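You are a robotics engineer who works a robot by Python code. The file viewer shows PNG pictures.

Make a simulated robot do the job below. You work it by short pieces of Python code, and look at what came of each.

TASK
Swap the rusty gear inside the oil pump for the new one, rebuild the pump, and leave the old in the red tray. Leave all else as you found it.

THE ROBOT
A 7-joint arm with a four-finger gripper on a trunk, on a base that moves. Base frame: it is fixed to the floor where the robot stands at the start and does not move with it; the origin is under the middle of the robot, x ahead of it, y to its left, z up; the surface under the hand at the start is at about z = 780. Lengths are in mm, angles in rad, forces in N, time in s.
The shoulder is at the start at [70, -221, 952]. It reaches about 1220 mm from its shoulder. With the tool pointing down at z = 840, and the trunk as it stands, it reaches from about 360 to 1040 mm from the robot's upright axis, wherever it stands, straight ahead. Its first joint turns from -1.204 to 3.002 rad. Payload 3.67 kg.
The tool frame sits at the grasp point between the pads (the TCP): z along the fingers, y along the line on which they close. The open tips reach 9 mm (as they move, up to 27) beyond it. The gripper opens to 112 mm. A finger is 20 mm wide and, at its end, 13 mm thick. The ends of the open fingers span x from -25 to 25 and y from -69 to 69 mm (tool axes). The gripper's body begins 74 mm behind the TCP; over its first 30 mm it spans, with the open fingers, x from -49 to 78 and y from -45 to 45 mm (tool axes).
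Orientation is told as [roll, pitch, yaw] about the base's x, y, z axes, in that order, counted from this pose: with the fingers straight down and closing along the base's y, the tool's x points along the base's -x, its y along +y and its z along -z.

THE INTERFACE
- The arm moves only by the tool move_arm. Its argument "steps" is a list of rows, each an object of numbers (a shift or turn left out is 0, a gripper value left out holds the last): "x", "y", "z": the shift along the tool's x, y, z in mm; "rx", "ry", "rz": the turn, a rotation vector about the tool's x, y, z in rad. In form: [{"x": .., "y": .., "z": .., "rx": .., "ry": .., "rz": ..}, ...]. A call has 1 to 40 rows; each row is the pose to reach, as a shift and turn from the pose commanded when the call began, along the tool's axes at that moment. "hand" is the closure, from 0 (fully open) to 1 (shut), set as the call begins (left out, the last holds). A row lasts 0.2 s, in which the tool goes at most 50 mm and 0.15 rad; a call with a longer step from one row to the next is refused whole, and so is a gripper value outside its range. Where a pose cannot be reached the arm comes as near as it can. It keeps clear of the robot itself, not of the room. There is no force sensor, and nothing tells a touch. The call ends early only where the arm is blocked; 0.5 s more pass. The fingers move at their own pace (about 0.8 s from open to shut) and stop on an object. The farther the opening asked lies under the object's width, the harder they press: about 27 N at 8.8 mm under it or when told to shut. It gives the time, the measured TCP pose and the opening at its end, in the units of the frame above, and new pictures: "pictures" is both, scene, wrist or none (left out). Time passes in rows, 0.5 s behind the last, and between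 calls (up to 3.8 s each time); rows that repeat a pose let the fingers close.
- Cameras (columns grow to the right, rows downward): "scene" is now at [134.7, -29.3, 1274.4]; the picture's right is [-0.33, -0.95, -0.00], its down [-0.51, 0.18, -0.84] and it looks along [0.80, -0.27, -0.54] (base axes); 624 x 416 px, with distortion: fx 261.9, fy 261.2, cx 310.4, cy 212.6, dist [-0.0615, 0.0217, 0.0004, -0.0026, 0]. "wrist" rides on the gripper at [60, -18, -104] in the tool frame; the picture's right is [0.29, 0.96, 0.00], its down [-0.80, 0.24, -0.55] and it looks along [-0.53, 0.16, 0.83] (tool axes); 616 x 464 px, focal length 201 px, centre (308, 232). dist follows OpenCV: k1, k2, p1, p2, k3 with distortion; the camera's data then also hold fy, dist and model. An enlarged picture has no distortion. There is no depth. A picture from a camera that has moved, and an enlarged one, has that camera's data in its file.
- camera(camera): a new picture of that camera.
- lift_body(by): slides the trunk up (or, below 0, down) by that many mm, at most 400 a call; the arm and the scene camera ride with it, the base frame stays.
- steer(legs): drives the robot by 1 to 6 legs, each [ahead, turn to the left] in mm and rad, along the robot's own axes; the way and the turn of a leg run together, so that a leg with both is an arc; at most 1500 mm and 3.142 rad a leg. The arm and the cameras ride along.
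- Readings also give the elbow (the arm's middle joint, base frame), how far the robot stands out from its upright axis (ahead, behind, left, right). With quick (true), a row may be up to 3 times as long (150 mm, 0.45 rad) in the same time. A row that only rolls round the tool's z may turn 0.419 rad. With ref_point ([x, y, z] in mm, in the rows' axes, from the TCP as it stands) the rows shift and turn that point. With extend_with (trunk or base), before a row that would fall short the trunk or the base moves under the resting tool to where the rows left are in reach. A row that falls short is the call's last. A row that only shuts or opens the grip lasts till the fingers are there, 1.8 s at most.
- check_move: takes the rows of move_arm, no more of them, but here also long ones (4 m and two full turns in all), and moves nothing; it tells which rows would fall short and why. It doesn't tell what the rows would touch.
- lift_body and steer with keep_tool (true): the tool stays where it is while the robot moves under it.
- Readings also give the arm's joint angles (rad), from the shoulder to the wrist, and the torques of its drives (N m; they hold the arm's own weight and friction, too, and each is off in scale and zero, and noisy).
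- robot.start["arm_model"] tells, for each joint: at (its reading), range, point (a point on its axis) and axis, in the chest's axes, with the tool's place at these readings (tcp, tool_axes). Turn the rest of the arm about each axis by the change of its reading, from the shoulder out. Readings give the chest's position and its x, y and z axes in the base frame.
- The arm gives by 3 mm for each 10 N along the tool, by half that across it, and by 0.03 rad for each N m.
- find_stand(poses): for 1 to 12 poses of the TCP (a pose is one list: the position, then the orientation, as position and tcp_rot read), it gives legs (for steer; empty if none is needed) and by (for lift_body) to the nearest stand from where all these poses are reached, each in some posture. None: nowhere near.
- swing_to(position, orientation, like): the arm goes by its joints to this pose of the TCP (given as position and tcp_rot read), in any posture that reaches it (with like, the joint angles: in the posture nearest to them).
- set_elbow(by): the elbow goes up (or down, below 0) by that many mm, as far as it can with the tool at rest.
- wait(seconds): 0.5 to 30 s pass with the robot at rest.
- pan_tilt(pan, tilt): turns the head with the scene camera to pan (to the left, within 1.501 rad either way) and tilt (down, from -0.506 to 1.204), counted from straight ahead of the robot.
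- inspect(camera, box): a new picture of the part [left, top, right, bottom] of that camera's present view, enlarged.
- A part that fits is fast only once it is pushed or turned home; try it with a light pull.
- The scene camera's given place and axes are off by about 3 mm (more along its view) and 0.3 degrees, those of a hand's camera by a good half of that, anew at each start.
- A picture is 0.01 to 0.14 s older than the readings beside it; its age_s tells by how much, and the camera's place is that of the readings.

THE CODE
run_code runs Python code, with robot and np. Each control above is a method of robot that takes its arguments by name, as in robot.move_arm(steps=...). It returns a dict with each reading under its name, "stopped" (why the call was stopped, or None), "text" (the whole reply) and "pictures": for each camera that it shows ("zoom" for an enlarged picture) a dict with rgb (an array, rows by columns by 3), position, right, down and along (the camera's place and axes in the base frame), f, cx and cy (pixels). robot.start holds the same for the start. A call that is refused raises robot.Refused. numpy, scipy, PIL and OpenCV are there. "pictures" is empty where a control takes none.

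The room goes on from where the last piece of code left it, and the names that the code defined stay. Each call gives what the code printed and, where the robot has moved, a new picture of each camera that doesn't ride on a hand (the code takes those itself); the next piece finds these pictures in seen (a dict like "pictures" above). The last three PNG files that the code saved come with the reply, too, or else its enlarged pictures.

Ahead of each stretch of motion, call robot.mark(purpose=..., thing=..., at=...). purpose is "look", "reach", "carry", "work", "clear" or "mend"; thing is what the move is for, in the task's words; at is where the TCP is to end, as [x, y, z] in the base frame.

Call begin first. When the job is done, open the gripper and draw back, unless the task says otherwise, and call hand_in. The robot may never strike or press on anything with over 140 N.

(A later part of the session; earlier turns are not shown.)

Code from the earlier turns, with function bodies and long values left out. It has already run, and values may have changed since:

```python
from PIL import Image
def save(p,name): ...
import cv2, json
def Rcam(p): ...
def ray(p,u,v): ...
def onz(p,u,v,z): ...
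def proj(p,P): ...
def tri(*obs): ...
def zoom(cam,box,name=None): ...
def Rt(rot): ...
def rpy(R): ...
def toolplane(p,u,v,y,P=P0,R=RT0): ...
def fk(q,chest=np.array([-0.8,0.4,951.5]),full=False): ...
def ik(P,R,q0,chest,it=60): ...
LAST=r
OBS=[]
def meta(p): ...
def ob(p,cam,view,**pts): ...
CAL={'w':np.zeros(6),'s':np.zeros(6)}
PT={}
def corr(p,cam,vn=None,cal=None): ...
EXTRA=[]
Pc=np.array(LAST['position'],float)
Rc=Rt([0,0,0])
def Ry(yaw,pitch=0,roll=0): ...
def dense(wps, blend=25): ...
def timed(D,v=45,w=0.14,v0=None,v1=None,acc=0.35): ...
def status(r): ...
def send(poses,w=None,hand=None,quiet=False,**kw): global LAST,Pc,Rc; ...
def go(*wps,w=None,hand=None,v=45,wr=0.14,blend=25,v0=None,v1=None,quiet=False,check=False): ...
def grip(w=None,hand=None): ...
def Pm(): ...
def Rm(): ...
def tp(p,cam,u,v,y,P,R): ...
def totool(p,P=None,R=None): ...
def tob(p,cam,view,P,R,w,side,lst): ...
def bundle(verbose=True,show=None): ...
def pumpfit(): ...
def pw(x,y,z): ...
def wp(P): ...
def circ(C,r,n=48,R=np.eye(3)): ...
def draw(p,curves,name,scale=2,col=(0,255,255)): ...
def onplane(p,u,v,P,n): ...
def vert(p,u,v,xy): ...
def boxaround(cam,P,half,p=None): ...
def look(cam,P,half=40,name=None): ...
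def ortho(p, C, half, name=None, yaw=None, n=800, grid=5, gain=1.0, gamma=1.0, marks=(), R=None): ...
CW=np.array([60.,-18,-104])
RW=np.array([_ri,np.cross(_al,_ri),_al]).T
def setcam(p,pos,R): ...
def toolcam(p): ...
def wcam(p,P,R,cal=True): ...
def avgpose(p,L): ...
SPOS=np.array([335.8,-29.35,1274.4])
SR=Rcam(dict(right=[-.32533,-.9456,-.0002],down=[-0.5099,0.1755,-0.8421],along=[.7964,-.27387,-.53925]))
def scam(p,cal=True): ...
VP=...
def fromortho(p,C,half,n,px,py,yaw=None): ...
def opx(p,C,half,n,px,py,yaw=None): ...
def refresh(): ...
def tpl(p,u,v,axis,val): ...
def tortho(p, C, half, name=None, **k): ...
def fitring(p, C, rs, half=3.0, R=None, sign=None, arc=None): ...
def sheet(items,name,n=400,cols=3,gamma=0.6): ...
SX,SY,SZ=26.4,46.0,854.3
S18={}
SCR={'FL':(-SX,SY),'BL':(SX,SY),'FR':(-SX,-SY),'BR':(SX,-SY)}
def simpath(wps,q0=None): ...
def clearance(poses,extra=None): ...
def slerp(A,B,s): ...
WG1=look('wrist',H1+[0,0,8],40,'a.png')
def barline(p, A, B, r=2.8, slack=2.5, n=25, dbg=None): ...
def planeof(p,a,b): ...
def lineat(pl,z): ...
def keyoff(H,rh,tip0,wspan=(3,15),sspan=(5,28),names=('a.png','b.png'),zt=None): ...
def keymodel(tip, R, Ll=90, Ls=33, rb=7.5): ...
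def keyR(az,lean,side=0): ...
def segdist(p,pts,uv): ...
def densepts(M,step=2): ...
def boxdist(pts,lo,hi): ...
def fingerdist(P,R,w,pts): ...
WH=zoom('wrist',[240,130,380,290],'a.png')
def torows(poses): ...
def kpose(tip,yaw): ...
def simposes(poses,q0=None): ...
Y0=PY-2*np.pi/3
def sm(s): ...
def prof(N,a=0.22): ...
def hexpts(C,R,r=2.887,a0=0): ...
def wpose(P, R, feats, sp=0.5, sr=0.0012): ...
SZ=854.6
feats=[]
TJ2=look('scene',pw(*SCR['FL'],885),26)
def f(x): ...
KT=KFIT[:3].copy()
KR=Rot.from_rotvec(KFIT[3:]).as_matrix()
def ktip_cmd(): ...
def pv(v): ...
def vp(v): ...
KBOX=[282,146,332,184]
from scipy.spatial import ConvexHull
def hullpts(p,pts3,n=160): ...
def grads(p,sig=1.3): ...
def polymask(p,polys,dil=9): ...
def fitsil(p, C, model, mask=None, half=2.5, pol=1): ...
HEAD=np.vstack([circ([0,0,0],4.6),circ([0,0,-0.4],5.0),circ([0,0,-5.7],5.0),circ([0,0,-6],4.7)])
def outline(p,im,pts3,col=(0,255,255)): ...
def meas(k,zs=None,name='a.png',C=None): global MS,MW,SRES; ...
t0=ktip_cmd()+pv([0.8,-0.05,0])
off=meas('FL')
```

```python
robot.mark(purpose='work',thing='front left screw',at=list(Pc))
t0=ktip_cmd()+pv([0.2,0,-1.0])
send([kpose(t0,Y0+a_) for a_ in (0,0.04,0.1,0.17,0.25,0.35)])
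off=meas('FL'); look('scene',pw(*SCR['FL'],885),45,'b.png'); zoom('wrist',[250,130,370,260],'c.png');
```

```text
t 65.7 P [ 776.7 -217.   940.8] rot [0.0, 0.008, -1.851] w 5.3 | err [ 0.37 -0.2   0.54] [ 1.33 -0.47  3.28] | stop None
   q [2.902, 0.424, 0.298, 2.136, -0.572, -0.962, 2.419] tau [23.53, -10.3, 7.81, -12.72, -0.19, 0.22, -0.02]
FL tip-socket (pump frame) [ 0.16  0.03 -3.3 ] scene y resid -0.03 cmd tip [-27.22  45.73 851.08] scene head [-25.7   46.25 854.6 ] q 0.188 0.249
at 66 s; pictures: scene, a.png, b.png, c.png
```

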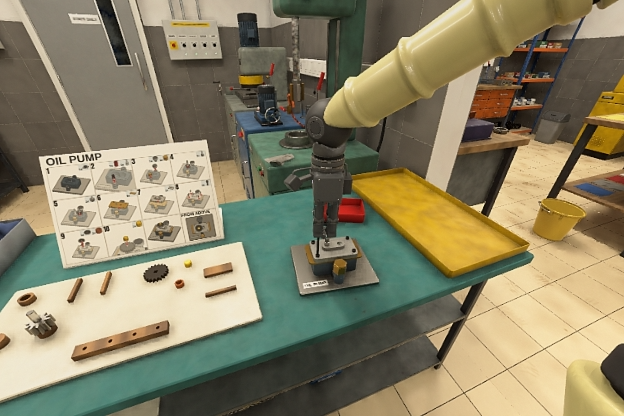

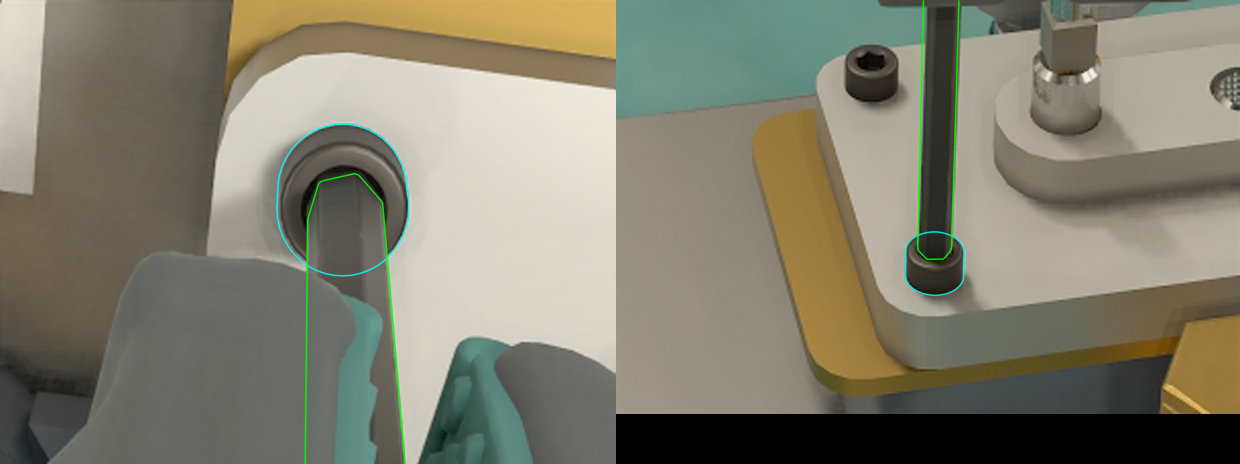

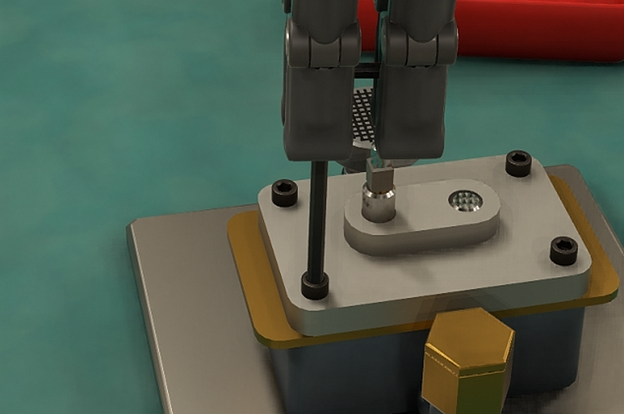

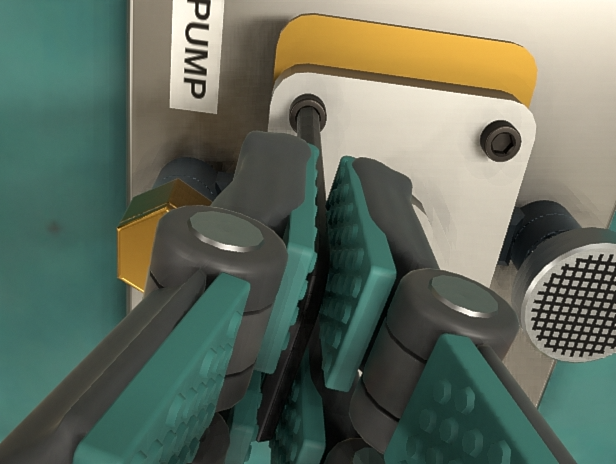

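```python
def headz(k,z0=None,cs=None,mask=None):
    z0=SZ if z0 is None else z0
    if cs is None: cs=scam(look('scene',pw(*SCR[k],z0+5),22))
    C=pw(*SCR[k],z0); H=hexpts(C,np.eye(3)); m=polymask(cs,[np.vstack([H,H+[0,0,50]])],13) if mask is None else None
    X,q=fitsil(cs,C,HEAD,m,half=4); o,d=ray(cs,*proj(cs,X)[0]); t=((C[:2]-o[:2])@d[:2])/(d[:2]@d[:2]); return wp(o+t*d)
print(headz('FL'),headz('BL',mask=0))
send([kpose(t0+[0,0,0.25*(a_-0.35)],Y0+a_) for a_ in 0.35+1.745*prof(13,0.1)])
print(headz('FL'),headz('BL',mask=0)); z=headz('FL')[2]
off=meas('FL',z)
```

```text
[-25.98  46.3  854.82] [ 26.12  46.32 854.91]
t 68.6 P [ 795.1 -205.5  939.4] rot [0.002, 0.002, -0.105] w 5.3 | err [ 1.22 -0.92 -1.3 ] [ 1.58 -4.79  4.27] | stop None
   q [2.672, 0.709, 0.661, 2.094, -0.895, -1.223, 0.991] tau [29.46, -14.64, 13.39, -9.51, 0.25, -0.3, -0.02]
[-25.99  46.26 854.87] [ 26.12  46.32 854.76]
FL tip-socket (pump frame) [-0.02 -0.05 -3.25] scene y resid -0.12 cmd tip [-27.22  45.73 851.52] scene head [-25.94  46.26 854.85] q 0.156 0.231
at 69 s; pictures: scene, a.png
```

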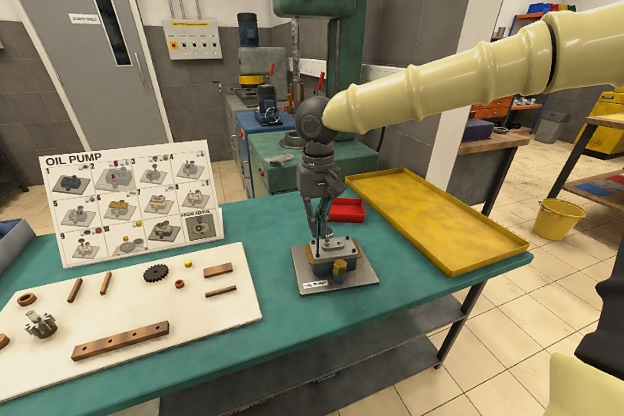

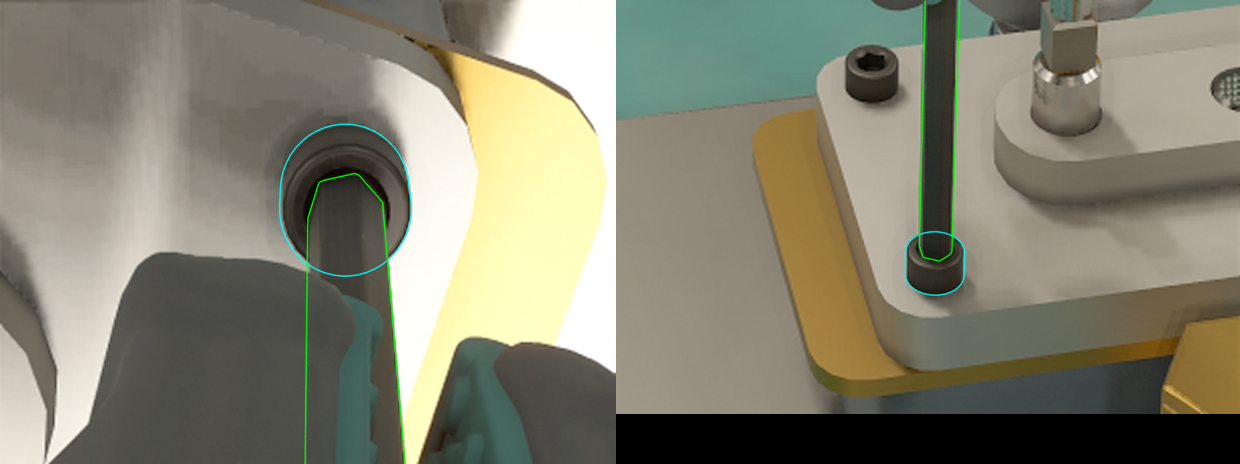

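```python
a0=2.095; a1=5*np.pi/3
send([kpose(t0+[0,0,0.44+0.16*(a_-a0)],Y0+a_) for a_ in a0+(a1-a0)*prof(23,0.08)])
print(headz('FL'),headz('BL',mask=0)); z=headz('FL')[2]
off=meas('FL',z); print(LAST['text'])
```

```text
t 73.6 P [ 766.1 -202.7  940.8] rot [-0.004, 0.01, 3.035] w 5.3 | err [ 0.02 -0.64 -0.4 ] [ 3.53 -3.81  3.32] | stop None
   q [2.33, 0.937, 1.148, 2.162, -1.107, -1.508, -1.918] tau [31.13, -14.0, 15.96, -7.45, 0.15, -0.52, 0.04]
[-25.99  46.23 854.71] [ 26.11  46.27 853.84]
FL tip-socket (pump frame) [ 0.9  -0.32 -3.25] scene y resid 0.15 cmd tip [-27.22  45.73 852.03] scene head [-26.13  46.27 854.71] q 0.164 0.223
t: 73.6
position: [766.1, -202.7, 940.8]
tcp_rot: [-0.004, 0.01, 3.035]
gripper_width: 5.3
joint angles: [2.33, 0.937, 1.148, 2.162, -1.107, -1.508, -1.918]
joint torques: [31.13, -14.0, 15.96, -7.45, 0.15, -0.52, 0.04]
elbow: [521.4, -623.0, 1172.5]
joints allow a turn about the tool's z of: [5.585, -1.047]
trunk travel left (down, up): [-400.0, 440.0]
robot x, y, heading: [203.8, -1.8, -0.002]
stands out: [653.0, 280.0, 300.0, 709.0]
chest position: [200.8, -0.6, 951.6]
chest axes: [[1.0, 0.0001, -0.0003], [-0.0001, 1.0, 0.0002], [0.0003, -0.0002, 1.0]]
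head pan, tilt: [-0.332, 0.569]
at 74 s; pictures: scene, a.png
```

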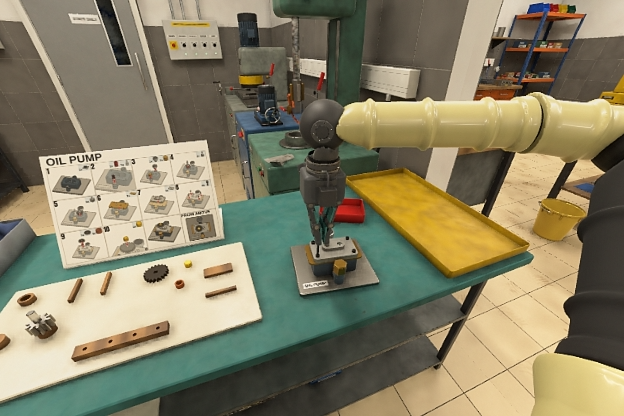

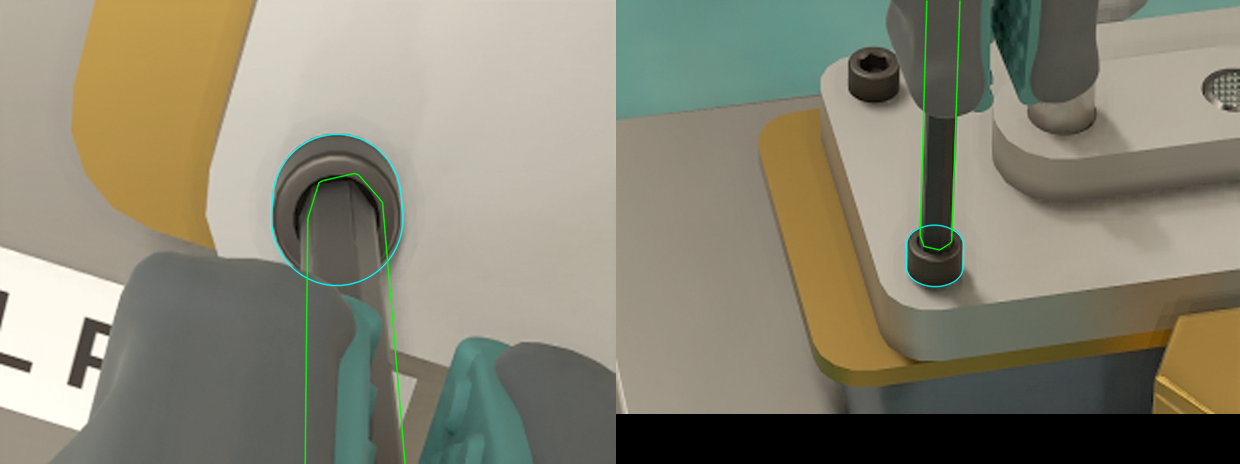

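```python
zn=zoom('scene',[305,238,335,258],'a.png'); cn=scam(zn)
def side(p,k,half=12,n=400):
    # view on the vertical plane through the screw axis, facing the camera
    C=pw(*SCR[k],850); d=C-p['position']; d[2]=0; d/=np.linalg.norm(d); R=np.array([[0,0,1.],np.cross([0,0,1.],d),-d]).T
    return ortho(p,C,half,n=n,R=R)
ims=[side(p,'FL') for p in (scam(S18['FL']),scam(TJ2),cn)]
im=np.hstack(ims); im=(255*(im/255.)**0.6).astype(np.uint8)
for y in range(0,400,50): cv2.line(im,(0,y),(1200,y),(0,255,255),1)
Image.fromarray(im).save('b.png')
z=zoom('wrist',[292,152,328,179]); Image.fromarray((255*(z['rgb']/255.)**0.5).astype(np.uint8)).save('c.png')
```

```text
at 74 s; pictures: a.png, b.png, c.png
```

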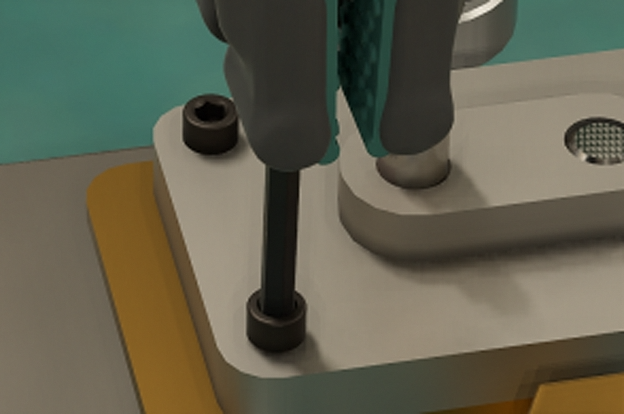

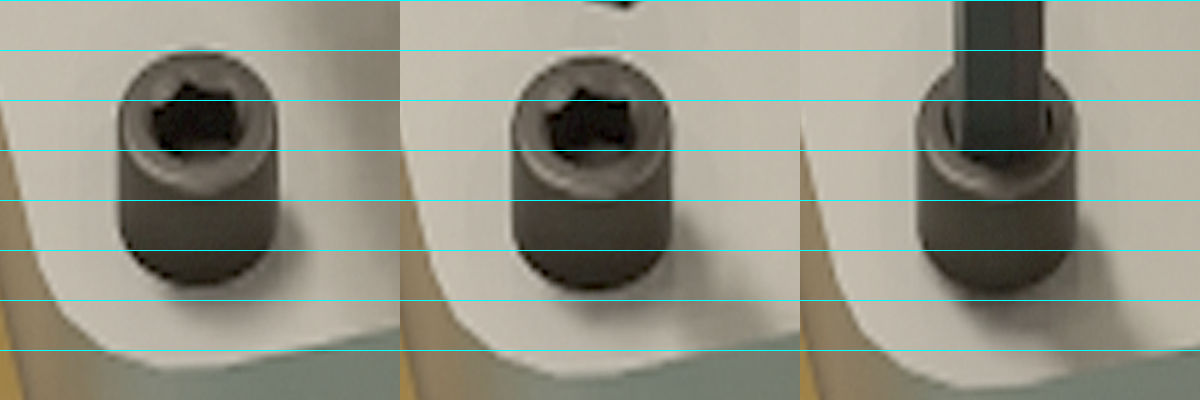

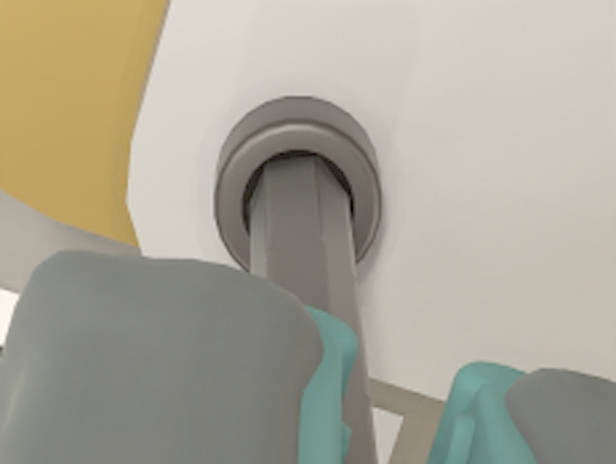

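```python
print(zn['position'],zn['along']*1000,zn['right']*1000, SPOS,SR[:,2]*1000)
WL=robot.camera(camera='wrist')['pictures']['wrist']; save(WL,'a.png'); VP['w15']=avgpose(WL,LAST)
items=[]; W22={}
for k in ('BL','FR','BR'):
    z=look('wrist',pw(*SCR[k],SZ),25); W22[k]=z; c=wcam(z,*VP['w15']); X,q=fitsil(c,pw(*SCR[k],SZ),HEAD); print(k,wp(X),q); items.append((c,pw(*SCR[k],SZ),8,[circ(X,4.72)]))
z=look('wrist',PT['hexp'],30); W22['hexp']=z; items.append((wcam(z,*VP['w15']),PT['hexp'],18,[]))
z=look('wrist',PT['h1'],30); W22['h1']=z; items.append((wcam(z,*VP['w15']),PT['h1'],18,[]))
sheet(items,'b.png')
```

```text
[ 336.   -29.4 1275.4] [ 796.3 -273.8 -539.4] [-325.2 -945.6   -0.1] [ 335.8   -29.35 1274.4 ] [ 796.37 -273.87 -539.26]
BL [ 24.16  46.26 854.6 ] 0.23980509251233667
FR [-27.19 -45.62 854.6 ] 0.25051581733200434
BR [ 24.56 -45.43 854.6 ] 0.22830247187491876
at 74 s; pictures: a.png, b.png
```

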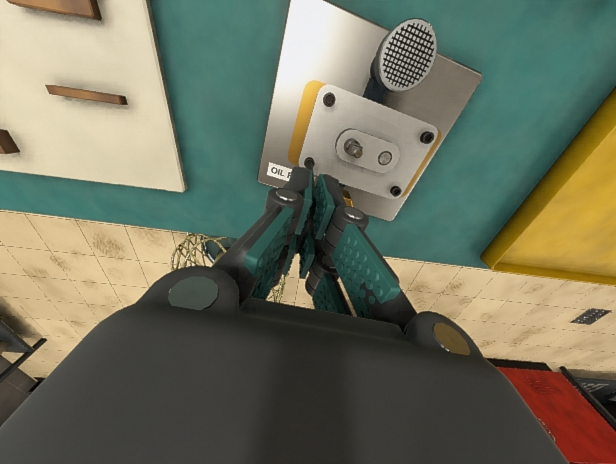

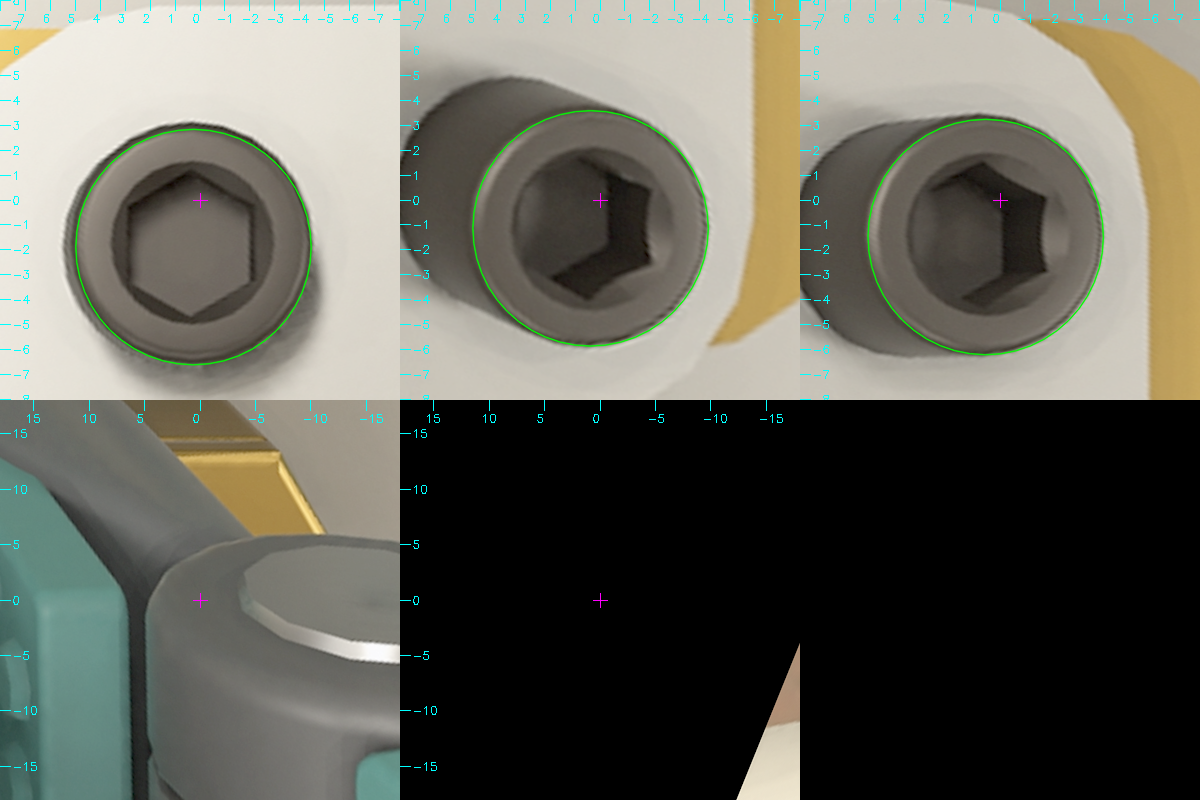

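```python
def scam(p,cal=True): return corr(p,'s') if cal else p
for k in ('BL','FR','BR'):
    z=W22[k]; c=wcam(z,*VP['w15']); X,q=fitsil(c,pw(*SCR[k],SZ),HEAD); ob(z,'w','w15',**{k:tuple(proj(c,X)[0])})
for z,k,uv in feats and [(feats[0][0],'FL',feats[0][1]),(feats[1][0],'BL',feats[1][1])]: ob(z,'w','w14',**{k:tuple(uv)})
ob(WG1,'w','w10',h1=(341.5,154),h2=(100,237),rk1=(564,173),rk2=(388,34)); ob(WH,'w','w12',h1=(311.5,68.5),rk2=(367,86))
for i,o in enumerate(OBS):
    if o[1]=='w': OBS[i]=(meta(wcam(o[0],*VP[o[2]],cal=False)),)+o[1:]
def rect(cal,X):
    A=[X[k] for k in ('FL','BL','FR','BR')]; n=np.linalg.norm
    return np.r_[[(a[2]-A[0][2])/0.05 for a in A[1:]],(A[0]+A[3]-A[1]-A[2])[:2]/0.05,(n(A[0]-A[1])-52)/0.1,(n(A[0]-A[2])-92)/0.1,(n(A[0]-A[3])-n(A[1]-A[2]))/0.05]
EXTRA[:]=[rect]; CALOLD={k:v.copy() for k,v in CAL.items()}
bundle(show=['FL','BL','FR','BR','pin','h1','h2','gtop','k5','ktip','hexp']); print(pumpfit())
```

```text
cost 33.500790709180876 w [ 1.93 -1.14  0.43] [ 0.75 -0.96  2.47] s [ 3.45 -1.89  0.09] [ 3.63 -2.79 -4.64]
{'hw': np.float64(9.867595704642572), 'e': np.float64(0.8140927966960534), '35.4': np.float64(26.09750994635564), '111.8': np.float64(8.579524446418858)}
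s0 [ 0.03  0.02 -0.04] [-0.08 -0.17 -0.17]
s1 [ 0.01 -0.01  0.04] [0.05 0.07 0.04]
w0 [-0.05  0.16  0.06] [-0.3   0.01 -0.79]
w1 [ 0.18 -0.21 -0.07] [0.38 0.46 0.45]
w10 [-0.08  0.11  0.04] [-0.2  -0.07 -0.07]
w12 [-0.05 -0.06 -0.02] [ 0.12 -0.08 -0.06]
w14 [0.41 0.89 0.14] [-0.72  0.4   0.28]
w15 [-0.01 -0.05 -0.76] [ 0.25 -0.29  1.03]
w2 [0.26 0.03 0.16] [-0.14 -0.31  0.42]
w3 [0.1  0.15 0.02] [-0.19  0.12  0.08]
w4 [-0.05 -0.09 -0.08] [ 0.11 -0.07  0.01]
w5 [-0.59 -0.41 -0.59] [ 0.66 -0.31 -0.65]
w6 [ 0.41 -0.33  0.99] [ 0.22  0.61 -0.13]
w7 [-0.04 -0.1  -0.01] [ 0.1  -0.05  0.07]
w8 [-0.02  0.15  0.02] [-0.2  -0.02  0.05]
FL [ 780.46 -202.91  853.91]
BL [ 832.   -209.47  853.91]
FR [ 768.83 -294.19  853.91]
BR [ 820.37 -300.76  853.92]
pin [ 802.   -235.31  889.31]
h1 [726.65 157.15 803.46]
h2 [724.67 199.33 803.39]
gtop [795.84 375.82 853.72]
k5 [823.34  17.3  804.9 ]
ktip [776.21  15.01 802.37]
hexp [ 738.58 -244.25  850.95]
[('w2', 'kshort', array([-2.7,  0.5]))]
fingers [ 0.2  0.6 -0.4  0.3 -0.3  0.1 -0.5  0.5 -0.  -0.5 -0.6  0.4  0.1 -0.8 -0.2 -0.5 -0.5 -0.4 -0.  -0.3  0.7 -0.6  0.4  0.3 -0.5  1.1 -0.6 -0.7  0.5  1.  -0.3
 -0.5  0.5  0.1]
(array([ 800.42, -251.83]), np.float64(-0.12671239576202328), np.float64(-0.12670228374097783), np.float64(51.95818917287508), np.float64(92.02309108237702))
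at 74 s; pictures: none, as the robot has not moved
```

```python
def recal(X,old,new):
    A=corr(setcam({},CW,RW) | {'f':1},'w',cal=old); B=corr(setcam({},CW,RW)|{'f':1},'w',cal=new)
    return B['position']+Rcam(B)@Rcam(A).T@(X-A['position'])
KT=recal(KT,CALOLD['w'],CAL['w']); print(KT)
PC=pumpfit()[0]; PY=pumpfit()[1]; SX=26.0; SZ=853.9; SCR={'FL':(-SX,SY),'BL':(SX,SY),'FR':(-SX,-SY),'BR':(SX,-SY)}
print('cmd tip now',wp(ktip_cmd()))
yaw=Y0+5*np.pi/3; tA=ktip_cmd(); tB=pw(-26.5,45.7,858.0)
poses=[kpose(tA+[0,0,dz],yaw) for dz in (1.5,4,6.5)]
poses+=[kpose(tA+[0,0,7]+(tB-tA-[0,0,7])*s,yaw+(Y0-yaw)*s) for s in prof(16,0.2)]
robot.mark(purpose='work',thing='front left screw',at=list(poses[-1][0]))
send(poses,quick=True)
off=meas('FL',SZ+0.8)
```

```text
[13.76 -0.22 90.1 ]
cmd tip now [-26.   45.5 851.2]
t 77.9 P [ 772.  -215.2  947.6] rot [0.0, 0.01, -2.203] w 5.3 | err [ 0.41 -0.35 -0.41] [ 2.7  -2.08  1.28] | stop None
   q [2.944, 0.335, 0.234, 2.143, -0.461, -0.92, 2.67] tau [24.22, -8.39, 7.48, -13.4, -0.14, 0.22, -0.07]
FL tip-socket (pump frame) [ 0.12 -0.25  2.52] scene y resid -0.51 cmd tip [-26.5  45.7 858. ] scene head [-25.83  46.12 854.7 ] q 0.175 0.221
at 78 s; pictures: scene, a.png
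```

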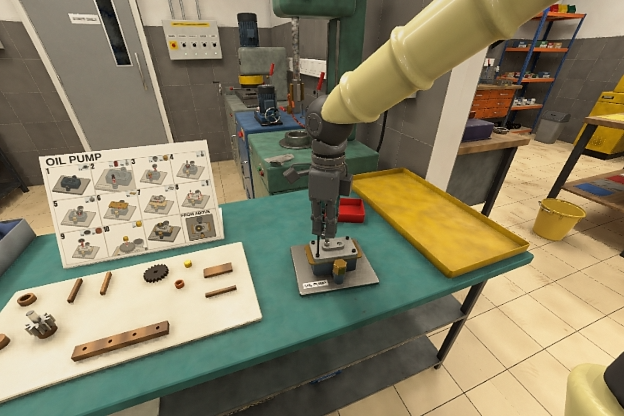

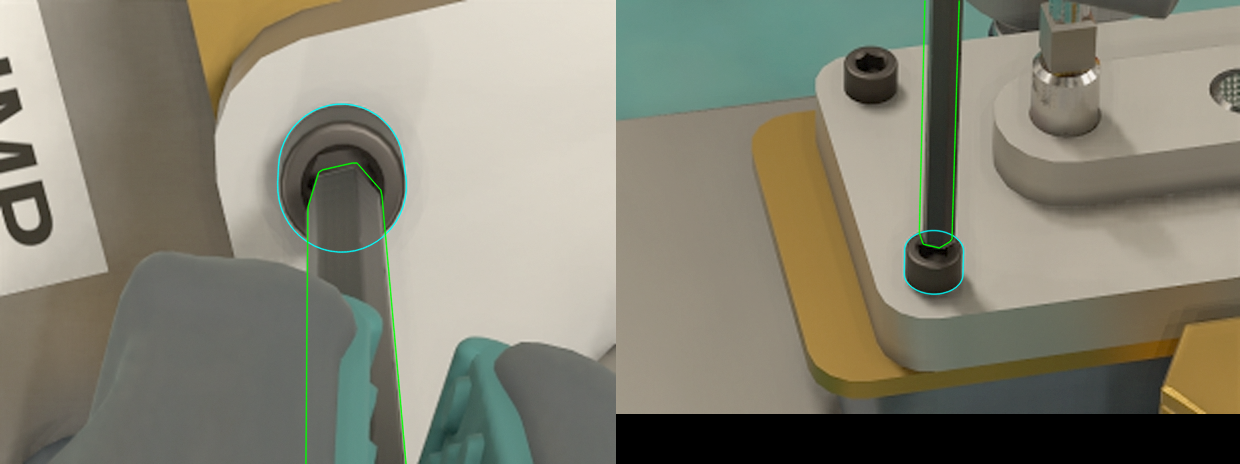

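```python
STK=5*np.pi/3; ZH={k:SZ for k in SCR}; ZH['FL']=SZ+0.8
def hz(k):
    # height of a screw head against the cover, using a scene picture and a second screw as the reference
    return headz(k,ZH[k])[2]
def aim(k,name='a.png'):
    off=meas(k,ZH[k],name); n=np.array([np.sin(-0.37)*-1,np.cos(-0.37),0.]); n=np.array([0.365,0.931,0.])
    # slide along the wrist camera's line of sight so that half the scene residual is explained
    d=Pm()+Rm()@KT-MW['position']; d[2]=0; d/=np.linalg.norm(d)
    if abs(d@n)>0.5: off=off+d*(0.7*SRES/(d@n))
    return off
def insert(k,off,yaw,depth=3.7):
    t0=ktip_cmd()-np.r_[off[:2],0]; h=off[2]; tot=h+depth
    zs=[-min(max(h-1.2,0),1.5)]; 
    while zs[-1]>-tot+1e-6: zs.append(max(zs[-1]-(0.9 if zs[-1]>-h-1 else 1.4),-tot))
    send([kpose(t0+[0,0,dz],yaw) for dz in zs],quiet=True)
    o=meas(k,ZH[k],'b.png'); return o
def stroke(k,ya,yb,n=25,rise=None):
    tA=ktip_cmd(); rise=(yb-ya)/(2*np.pi) if rise is None else rise
    tE=pw(SCR[k][0]-0.3,SCR[k][1]-0.1,tA[2]+rise)
    send([kpose(tA+(tE-tA)*s,ya+(yb-ya)*s) for s in prof(n,0.14)],quick=True)
def rewind(ya,yb,tB,n=15):
    tA=ktip_cmd(); zc=max(tB[2],tA[2]+6.5)
    poses=[kpose(tA+[0,0,dz],ya) for dz in (2,5)]
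    for s in prof(n,0.16):
        t=tA+(tB-tA)*s; t[2]=zc+(tB[2]-zc)*sm((s-0.6)/0.4); poses.append(kpose(t,ya+(yb-ya)*s))
    send(poses,quick=True)
off=aim('FL'); print(vp(off))
tq=ktip_cmd()-off
o=insert('FL',off,Y0)
```

```text
FL tip-socket (pump frame) [ 0.12 -0.25  2.52] scene y resid -0.52 cmd tip [-26.5  45.7 858. ] scene head [-25.83  46.12 854.7 ] q 0.174 0.221
[ 0.06 -0.61  2.52]
FL tip-socket (pump frame) [ 0.15  0.37 -3.46] scene y resid -0.52 cmd tip [-26.56  46.31 851.78] scene head [-25.91  46.11 854.7 ] q 0.164 0.215
at 79 s; pictures: scene, a.png, b.png
```

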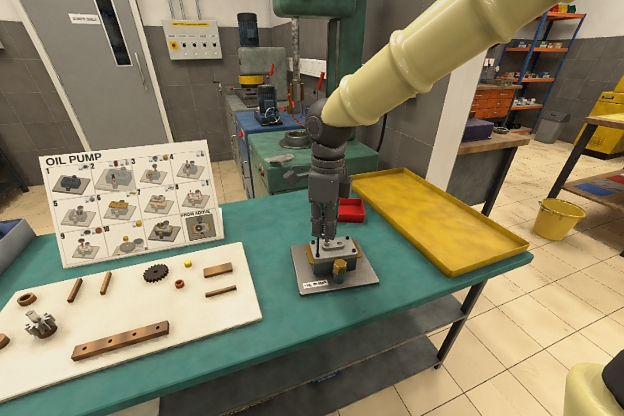

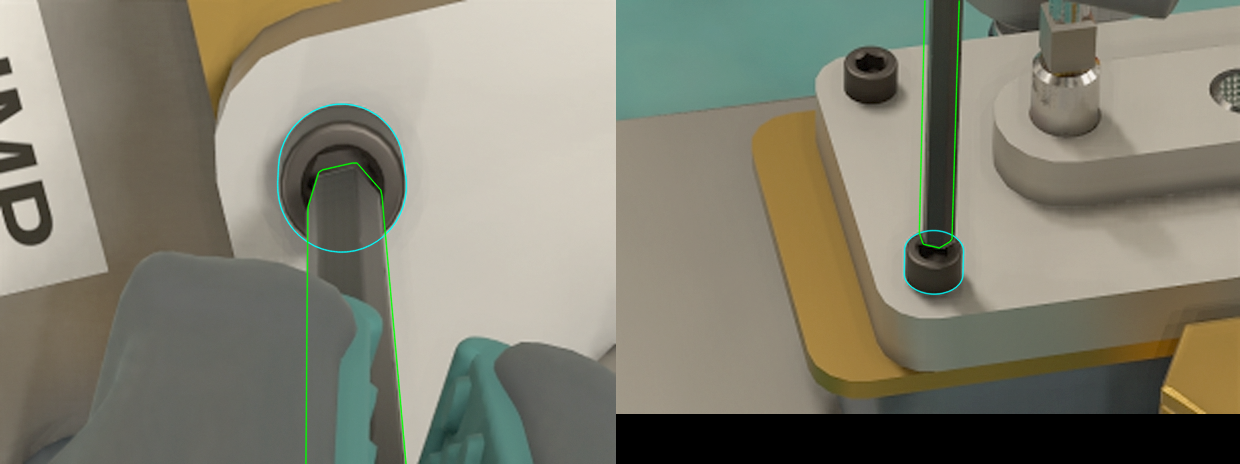

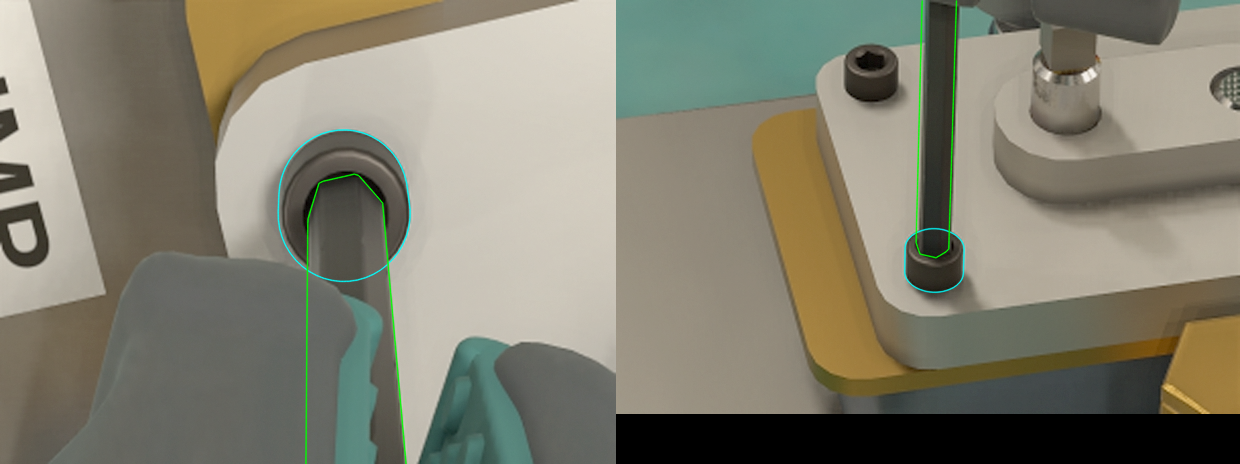

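```python
def selfcal(o,g=0.6):
    global KT
    KT=KT-g*(Rc.T@np.r_[o[:2],0]); 
selfcal(o); print(KT)
def rise(k):
    # head height above its seated height, from one scene picture, against the cover's front edge
    cs=scam(look('scene',pw(*SCR[k],ZH[k]+5),22)); return headz(k,ZH[k],cs)[2]-SZ
stroke('FL',Y0,Y0+STK); ZH['FL']+=0.83; print('rise',rise('FL')); o=meas('FL',ZH['FL'],'b.png')
rewind(Y0+STK,Y0,pw(-26.55,46.0,ZH['FL']+2.6)); print('rise',rise('FL'))
off=aim('FL'); print(vp(off))
```

```text
[13.52 -0.19 90.1 ]
t 84.8 P [ 766.7 -202.7  941.9] rot [-0.005, 0.009, 3.034] w 5.3 | err [ 0.62 -1.08 -0.72] [ 4.63 -2.93  2.33] | stop None
   q [2.323, 0.935, 1.161, 2.161, -1.105, -1.517, -1.913] tau [31.83, -14.12, 16.28, -7.36, 0.11, -0.31, 0.07]
rise 1.7304189116813404
FL tip-socket (pump frame) [ 0.53  0.11 -2.83] scene y resid -0.12 cmd tip [-26.3   45.9  852.61] scene head [-25.91  46.11 855.53] q 0.165 0.199
t 88.7 P [ 772.6 -214.6  946.9] rot [0.002, 0.003, -2.204] w 5.3 | err [ 0.91 -0.26 -1.24] [-4.13  0.45  0.27] | stop None
   q [2.943, 0.335, 0.241, 2.142, -0.468, -0.927, 2.683] tau [25.09, -8.36, 6.42, -13.4, -0.12, 0.17, -0.13]
rise 1.819747725047705
FL tip-socket (pump frame) [ 0.37 -0.28  2.05] scene y resid 0.04 cmd tip [-26.55  46.   858.13] scene head [-25.84  45.68 855.53] q 0.160 0.211
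[ 0.37 -0.25  2.05]
at 89 s; pictures: scene, b.png, a.png
```

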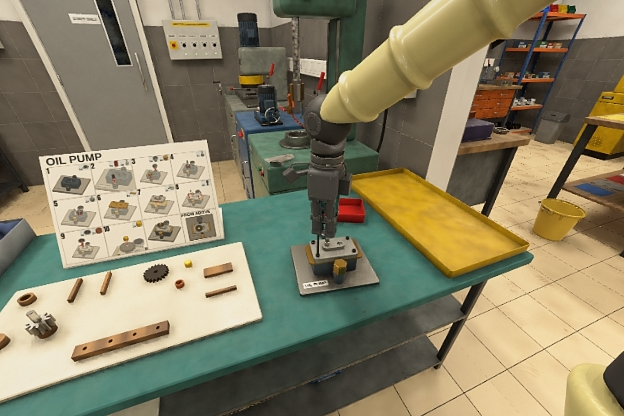

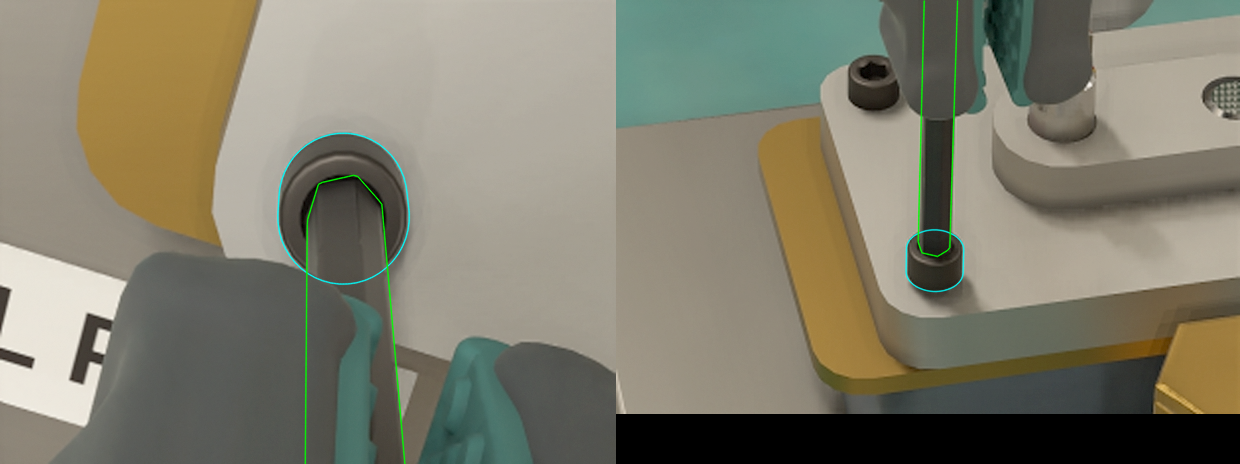

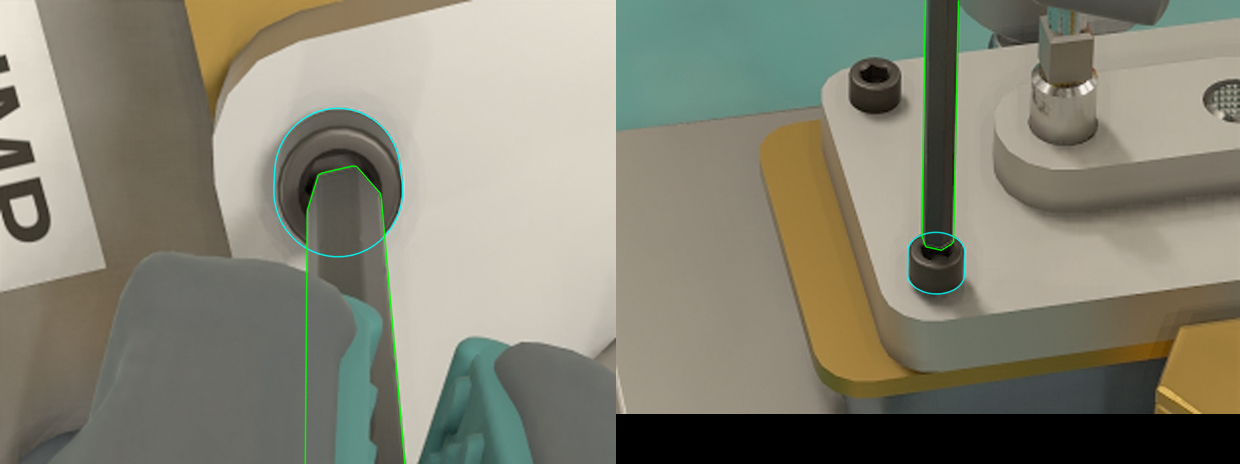

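```python
LBOX=[296,276,332,300]
def gray(p): return cv2.GaussianBlur(p['rgb'].astype(np.float32).mean(2),(0,0),1.5)
LREF=zoom('scene',LBOX); LREFG=gray(LREF)
def sshift():
    z=zoom('scene',LBOX); g=gray(z); T=LREFG[60:300,70:560]
    m=cv2.matchTemplate(g,T,cv2.TM_CCOEFF_NORMED); _,q,_,(x,y)=cv2.minMaxLoc(m)
    dx=0.5*(m[y,x-1]-m[y,x+1])/(m[y,x-1]-2*m[y,x]+m[y,x+1]); dy=0.5*(m[y-1,x]-m[y+1,x])/(m[y-1,x]-2*m[y,x]+m[y+1,x])
    return np.array([x+dx-70,y+dy-60])/z['f'],q
def sfix(p,sh=None):
    sh=sshift()[0] if sh is None else sh
    q=setcam(p,LREF['position'],Rcam(LREF)); q['cx']=p['cx']+sh[0]*p['f']; q['cy']=p['cy']+sh[1]*p['f']; return corr(q,'s')
print(sshift()); save(LREF,'c.png')
Z0={k:headz(k,SZ,sfix(look('scene',pw(*SCR[k],SZ+5),22)),mask=0)[2] for k in ('BL','FR','BR')}; print(Z0)
Z0['FL']=Z0['BL']
def rise(k):
    cs=sfix(look('scene',pw(*SCR[k],ZH[k]+5),22)); return headz(k,ZH[k],cs)[2]-Z0[k]
print('rise',rise('FL'))
def cycle(k,off,ya=None,yb=None):
    ya=Y0 if ya is None else ya; yb=Y0+STK if yb is None else yb
    o=insert(k,off,ya)
    if o[2]>-2.2: print('NOT IN'); return None
    selfcal(o,0.5); stroke(k,ya,yb); ZH[k]+=(yb-ya)/2/np.pi; r=rise(k); print('>>>',k,'rise %.2f expected %.2f'%(r,ZH[k]-SZ)); return r
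r=cycle('FL',off)
for i in range(2):
    if r is None or r<ZH['FL']-SZ-0.35: break
    rewind(Y0+STK,Y0,pw(-26.7,46.15,ZH['FL']+2.6)); off=aim('FL'); r=cycle('FL',off)
o=meas('FL',ZH['FL'],'c.png')
```

```text
(array([0., 0.], dtype=float32), 0.9999906420707703)
{'BL': np.float64(854.0732727098138), 'FR': np.float64(854.1612192287581), 'BR': np.float64(854.2504253020943)}
rise 1.6464750152337047
FL tip-socket (pump frame) [ 0.06  0.01 -3.16] scene y resid -0.16 cmd tip [-26.92  46.25 852.38] scene head [-25.83  46.1  855.53] q 0.162 0.207
t 95.5 P [ 766.  -202.9  942.1] rot [-0.003, 0.013, 3.037] w 5.3 | err [-0.09 -1.25 -1.12] [ 2.22 -6.68  5.32] | stop None
   q [2.327, 0.937, 1.157, 2.162, -1.108, -1.513, -1.915] tau [29.61, -14.32, 14.42, -7.55, 0.24, -0.18, -0.01]
>>> FL rise 2.37 expected 2.46
t 99.3 P [ 772.3 -213.8  947.3] rot [-0.002, 0.008, -2.202] w 5.3 | err [ 0.7   0.37 -1.67] [2.27 0.72 2.29] | stop None
   q [2.939, 0.353, 0.253, 2.14, -0.482, -0.935, 2.695] tau [25.36, -9.61, 7.49, -13.78, 0.05, -0.01, 0.05]
FL tip-socket (pump frame) [0.39 1.28 1.7 ] scene y resid -0.27 cmd tip [-26.7   46.15 858.96] scene head [-26.07  45.73 856.36] q 0.154 0.187
FL tip-socket (pump frame) [-0.32 -0.65 -3.95] scene y resid 0.69 cmd tip [-27.06  45.05 853.57] scene head [-25.89  45.93 856.36] q 0.155 0.188
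t 106.0 P [ 766.  -201.9  943.9] rot [-0.003, 0.008, 3.035] w 5.3 | err [ 0.27 -0.27 -0.51] [ 2.75 -1.72  3.31] | stop None
   q [2.325, 0.935, 1.161, 2.159, -1.103, -1.518, -1.915] tau [31.21, -14.32, 15.97, -8.67, -0.11, -0.01, 0.01]
>>> FL rise 3.27 expected 3.30
t 109.8 P [ 770.8 -214.6  949.5] rot [-0.002, 0.008, -2.204] w 5.3 | err [-0.6  -0.13 -0.3 ] [2.27 0.71 0.29] | stop None
   q [2.941, 0.354, 0.25, 2.14, -0.48, -0.939, 2.691] tau [25.2, -8.56, 7.44, -13.19, -0.11, 0.04, -0.13]
FL tip-socket (pump frame) [-0.3   0.15  1.96] scene y resid -0.51 cmd tip [-26.7   46.15 859.8 ] scene head [-25.96  45.84 857.2 ] q 0.164 0.192
FL tip-socket (pump frame) [ 0.14  0.47 -2.79] scene y resid -0.67 cmd tip [-26.34  46.35 854.14] scene head [-25.95  46.05 857.2 ] q 0.153 0.196
t 116.6 P [ 766.5 -201.2  944.7] rot [0.002, 0.006, 3.034] w 5.3 | err [ 0.53  0.4  -0.28] [-2.    0.81  2.28] | stop None
   q [2.309, 0.935, 1.176, 2.159, -1.108, -1.529, -1.908] tau [31.25, -13.83, 16.07, -8.07, -0.17, 0.05, 0.12]
>>> FL rise 4.07 expected 4.13
FL tip-socket (pump frame) [ 0.24  0.39 -3.51] scene y resid -0.49 cmd tip [-26.3   45.9  854.97] scene head [-25.94  46.31 858.03] q 0.154 0.199
at 117 s; pictures: scene, a.png, b.png, c.png
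```

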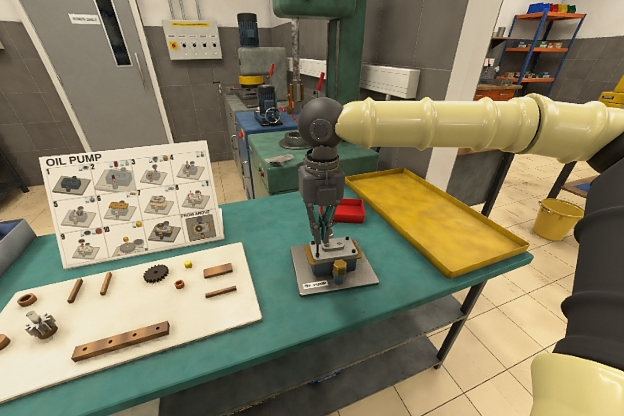

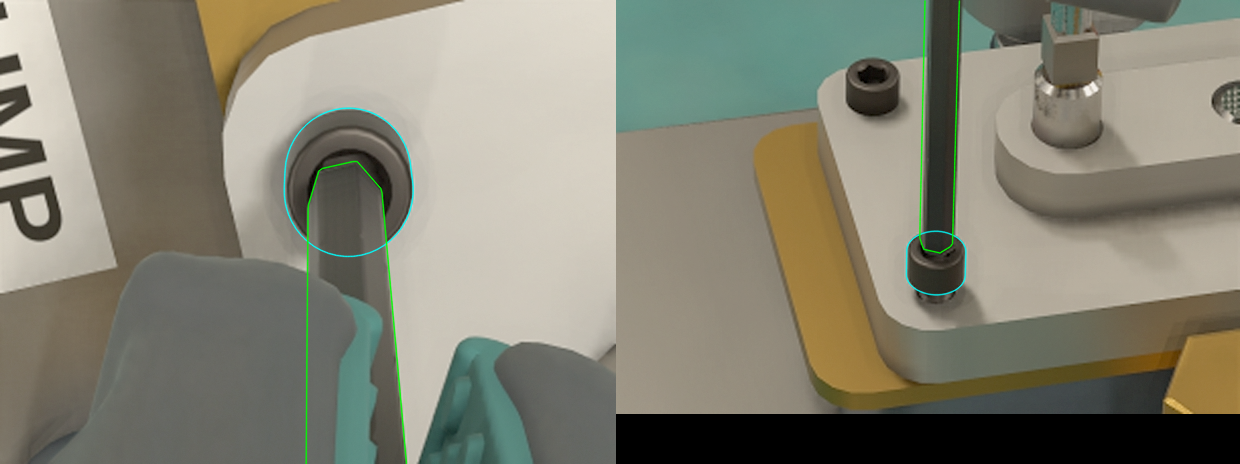

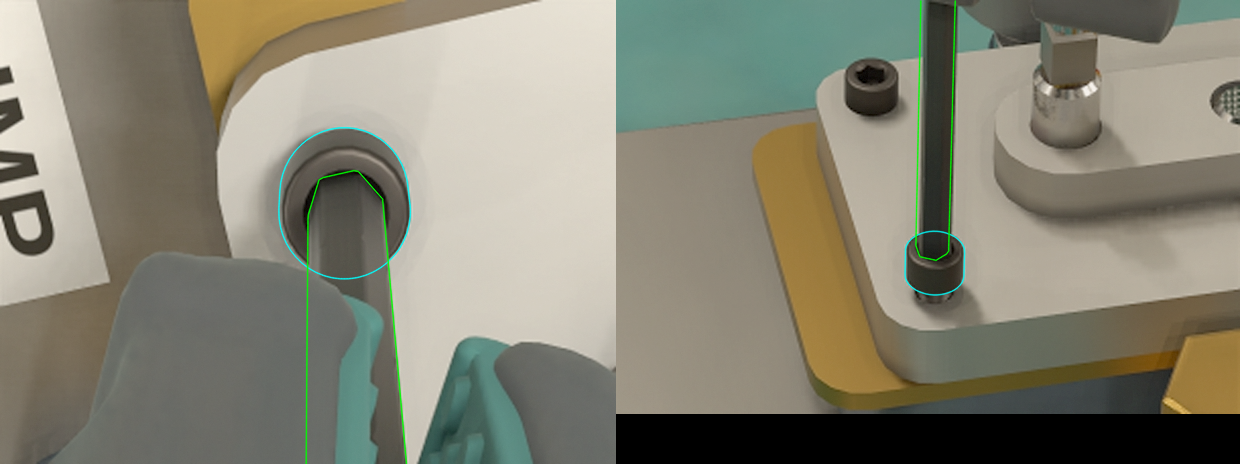

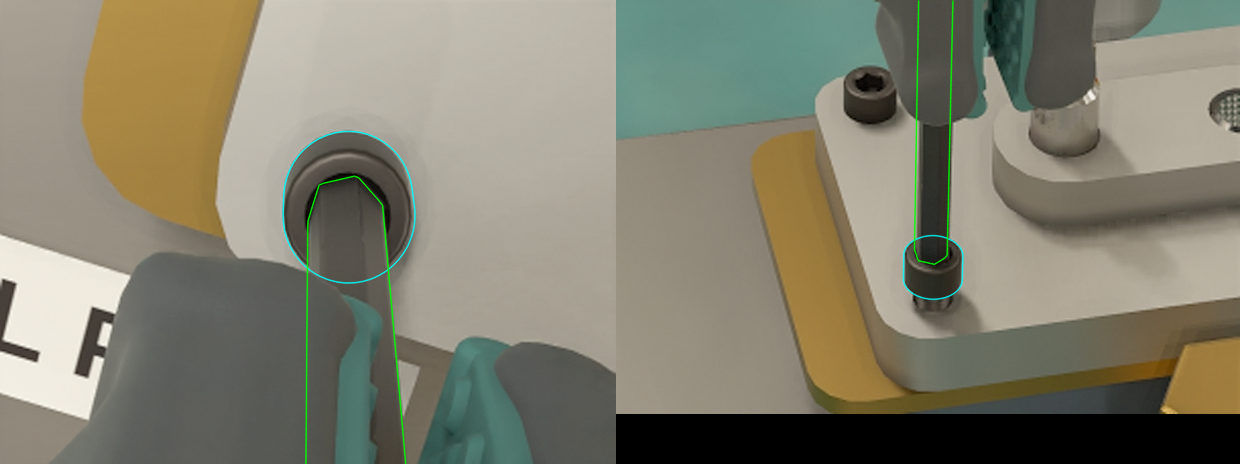

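```python
def aim(k,name='a.png'):
    off=meas(k,ZH[k],name); n=np.array([0.365,0.931,0.]) if k[1]=='L' else np.array([0.5,0.866,0])
    d=Pm()+Rm()@KT-MW['position']; d[2]=0; d/=np.linalg.norm(d)
    if abs(d@n)>0.5: off=off+d*(0.9*SRES/(d@n))
    return off
def cycle(k,off,ya=None,yb=None):
    ya=Y0 if ya is None else ya; yb=Y0+STK if yb is None else yb
    o=insert(k,off,ya)
    if o[2]>-2.2: print('NOT IN'); return None
    selfcal(o,0.25); stroke(k,ya,yb); ZH[k]+=(yb-ya)/2/np.pi; r=rise(k); print('>>>',k,'rise %.2f expected %.2f'%(r,ZH[k]-SZ)); return r
for i in range(2):
    if r is None or r<ZH['FL']-SZ-0.35: break
    rewind(Y0+STK,Y0,pw(-26.7,46.15,ZH['FL']+2.6)); off=aim('FL'); r=cycle('FL',off)
o=meas('FL',ZH['FL'],'c.png')
```

```text
t 120.5 P [ 771.7 -213.1  949.2] rot [-0.002, 0.008, -2.201] w 5.3 | err [ 0.21  1.15 -1.44] [2.27 0.72 3.29] | stop None
   q [2.941, 0.358, 0.255, 2.14, -0.485, -0.939, 2.697] tau [25.41, -8.57, 7.06, -14.07, -0.09, 0.04, -0.03]
FL tip-socket (pump frame) [-0.23  1.52  1.66] scene y resid -0.61 cmd tip [-26.7   46.15 860.63] scene head [-26.28  45.94 858.03] q 0.156 0.190
FL tip-socket (pump frame) [ 0.3   0.01 -3.44] scene y resid -0.66 cmd tip [-26.37  45.17 855.27] scene head [-25.78  45.87 858.03] q 0.141 0.198
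t 127.1 P [ 767.7 -201.6  944.5] rot [-0.005, 0.006, 3.031] w 5.3 | err [ 1.7   0.07 -1.61] [ 4.96  0.05 -0.68] | stop None
   q [2.314, 0.935, 1.175, 2.154, -1.101, -1.527, -1.909] tau [31.26, -13.92, 16.71, -8.44, -0.11, 0.13, 0.0]
>>> FL rise 4.33 expected 4.96
FL tip-socket (pump frame) [-0.08  0.36 -4.22] scene y resid -0.40 cmd tip [-26.3  45.9 856.1] scene head [-26.32  46.75 858.86] q 0.147 0.198
at 127 s; pictures: scene, a.png, b.png, c.png
```

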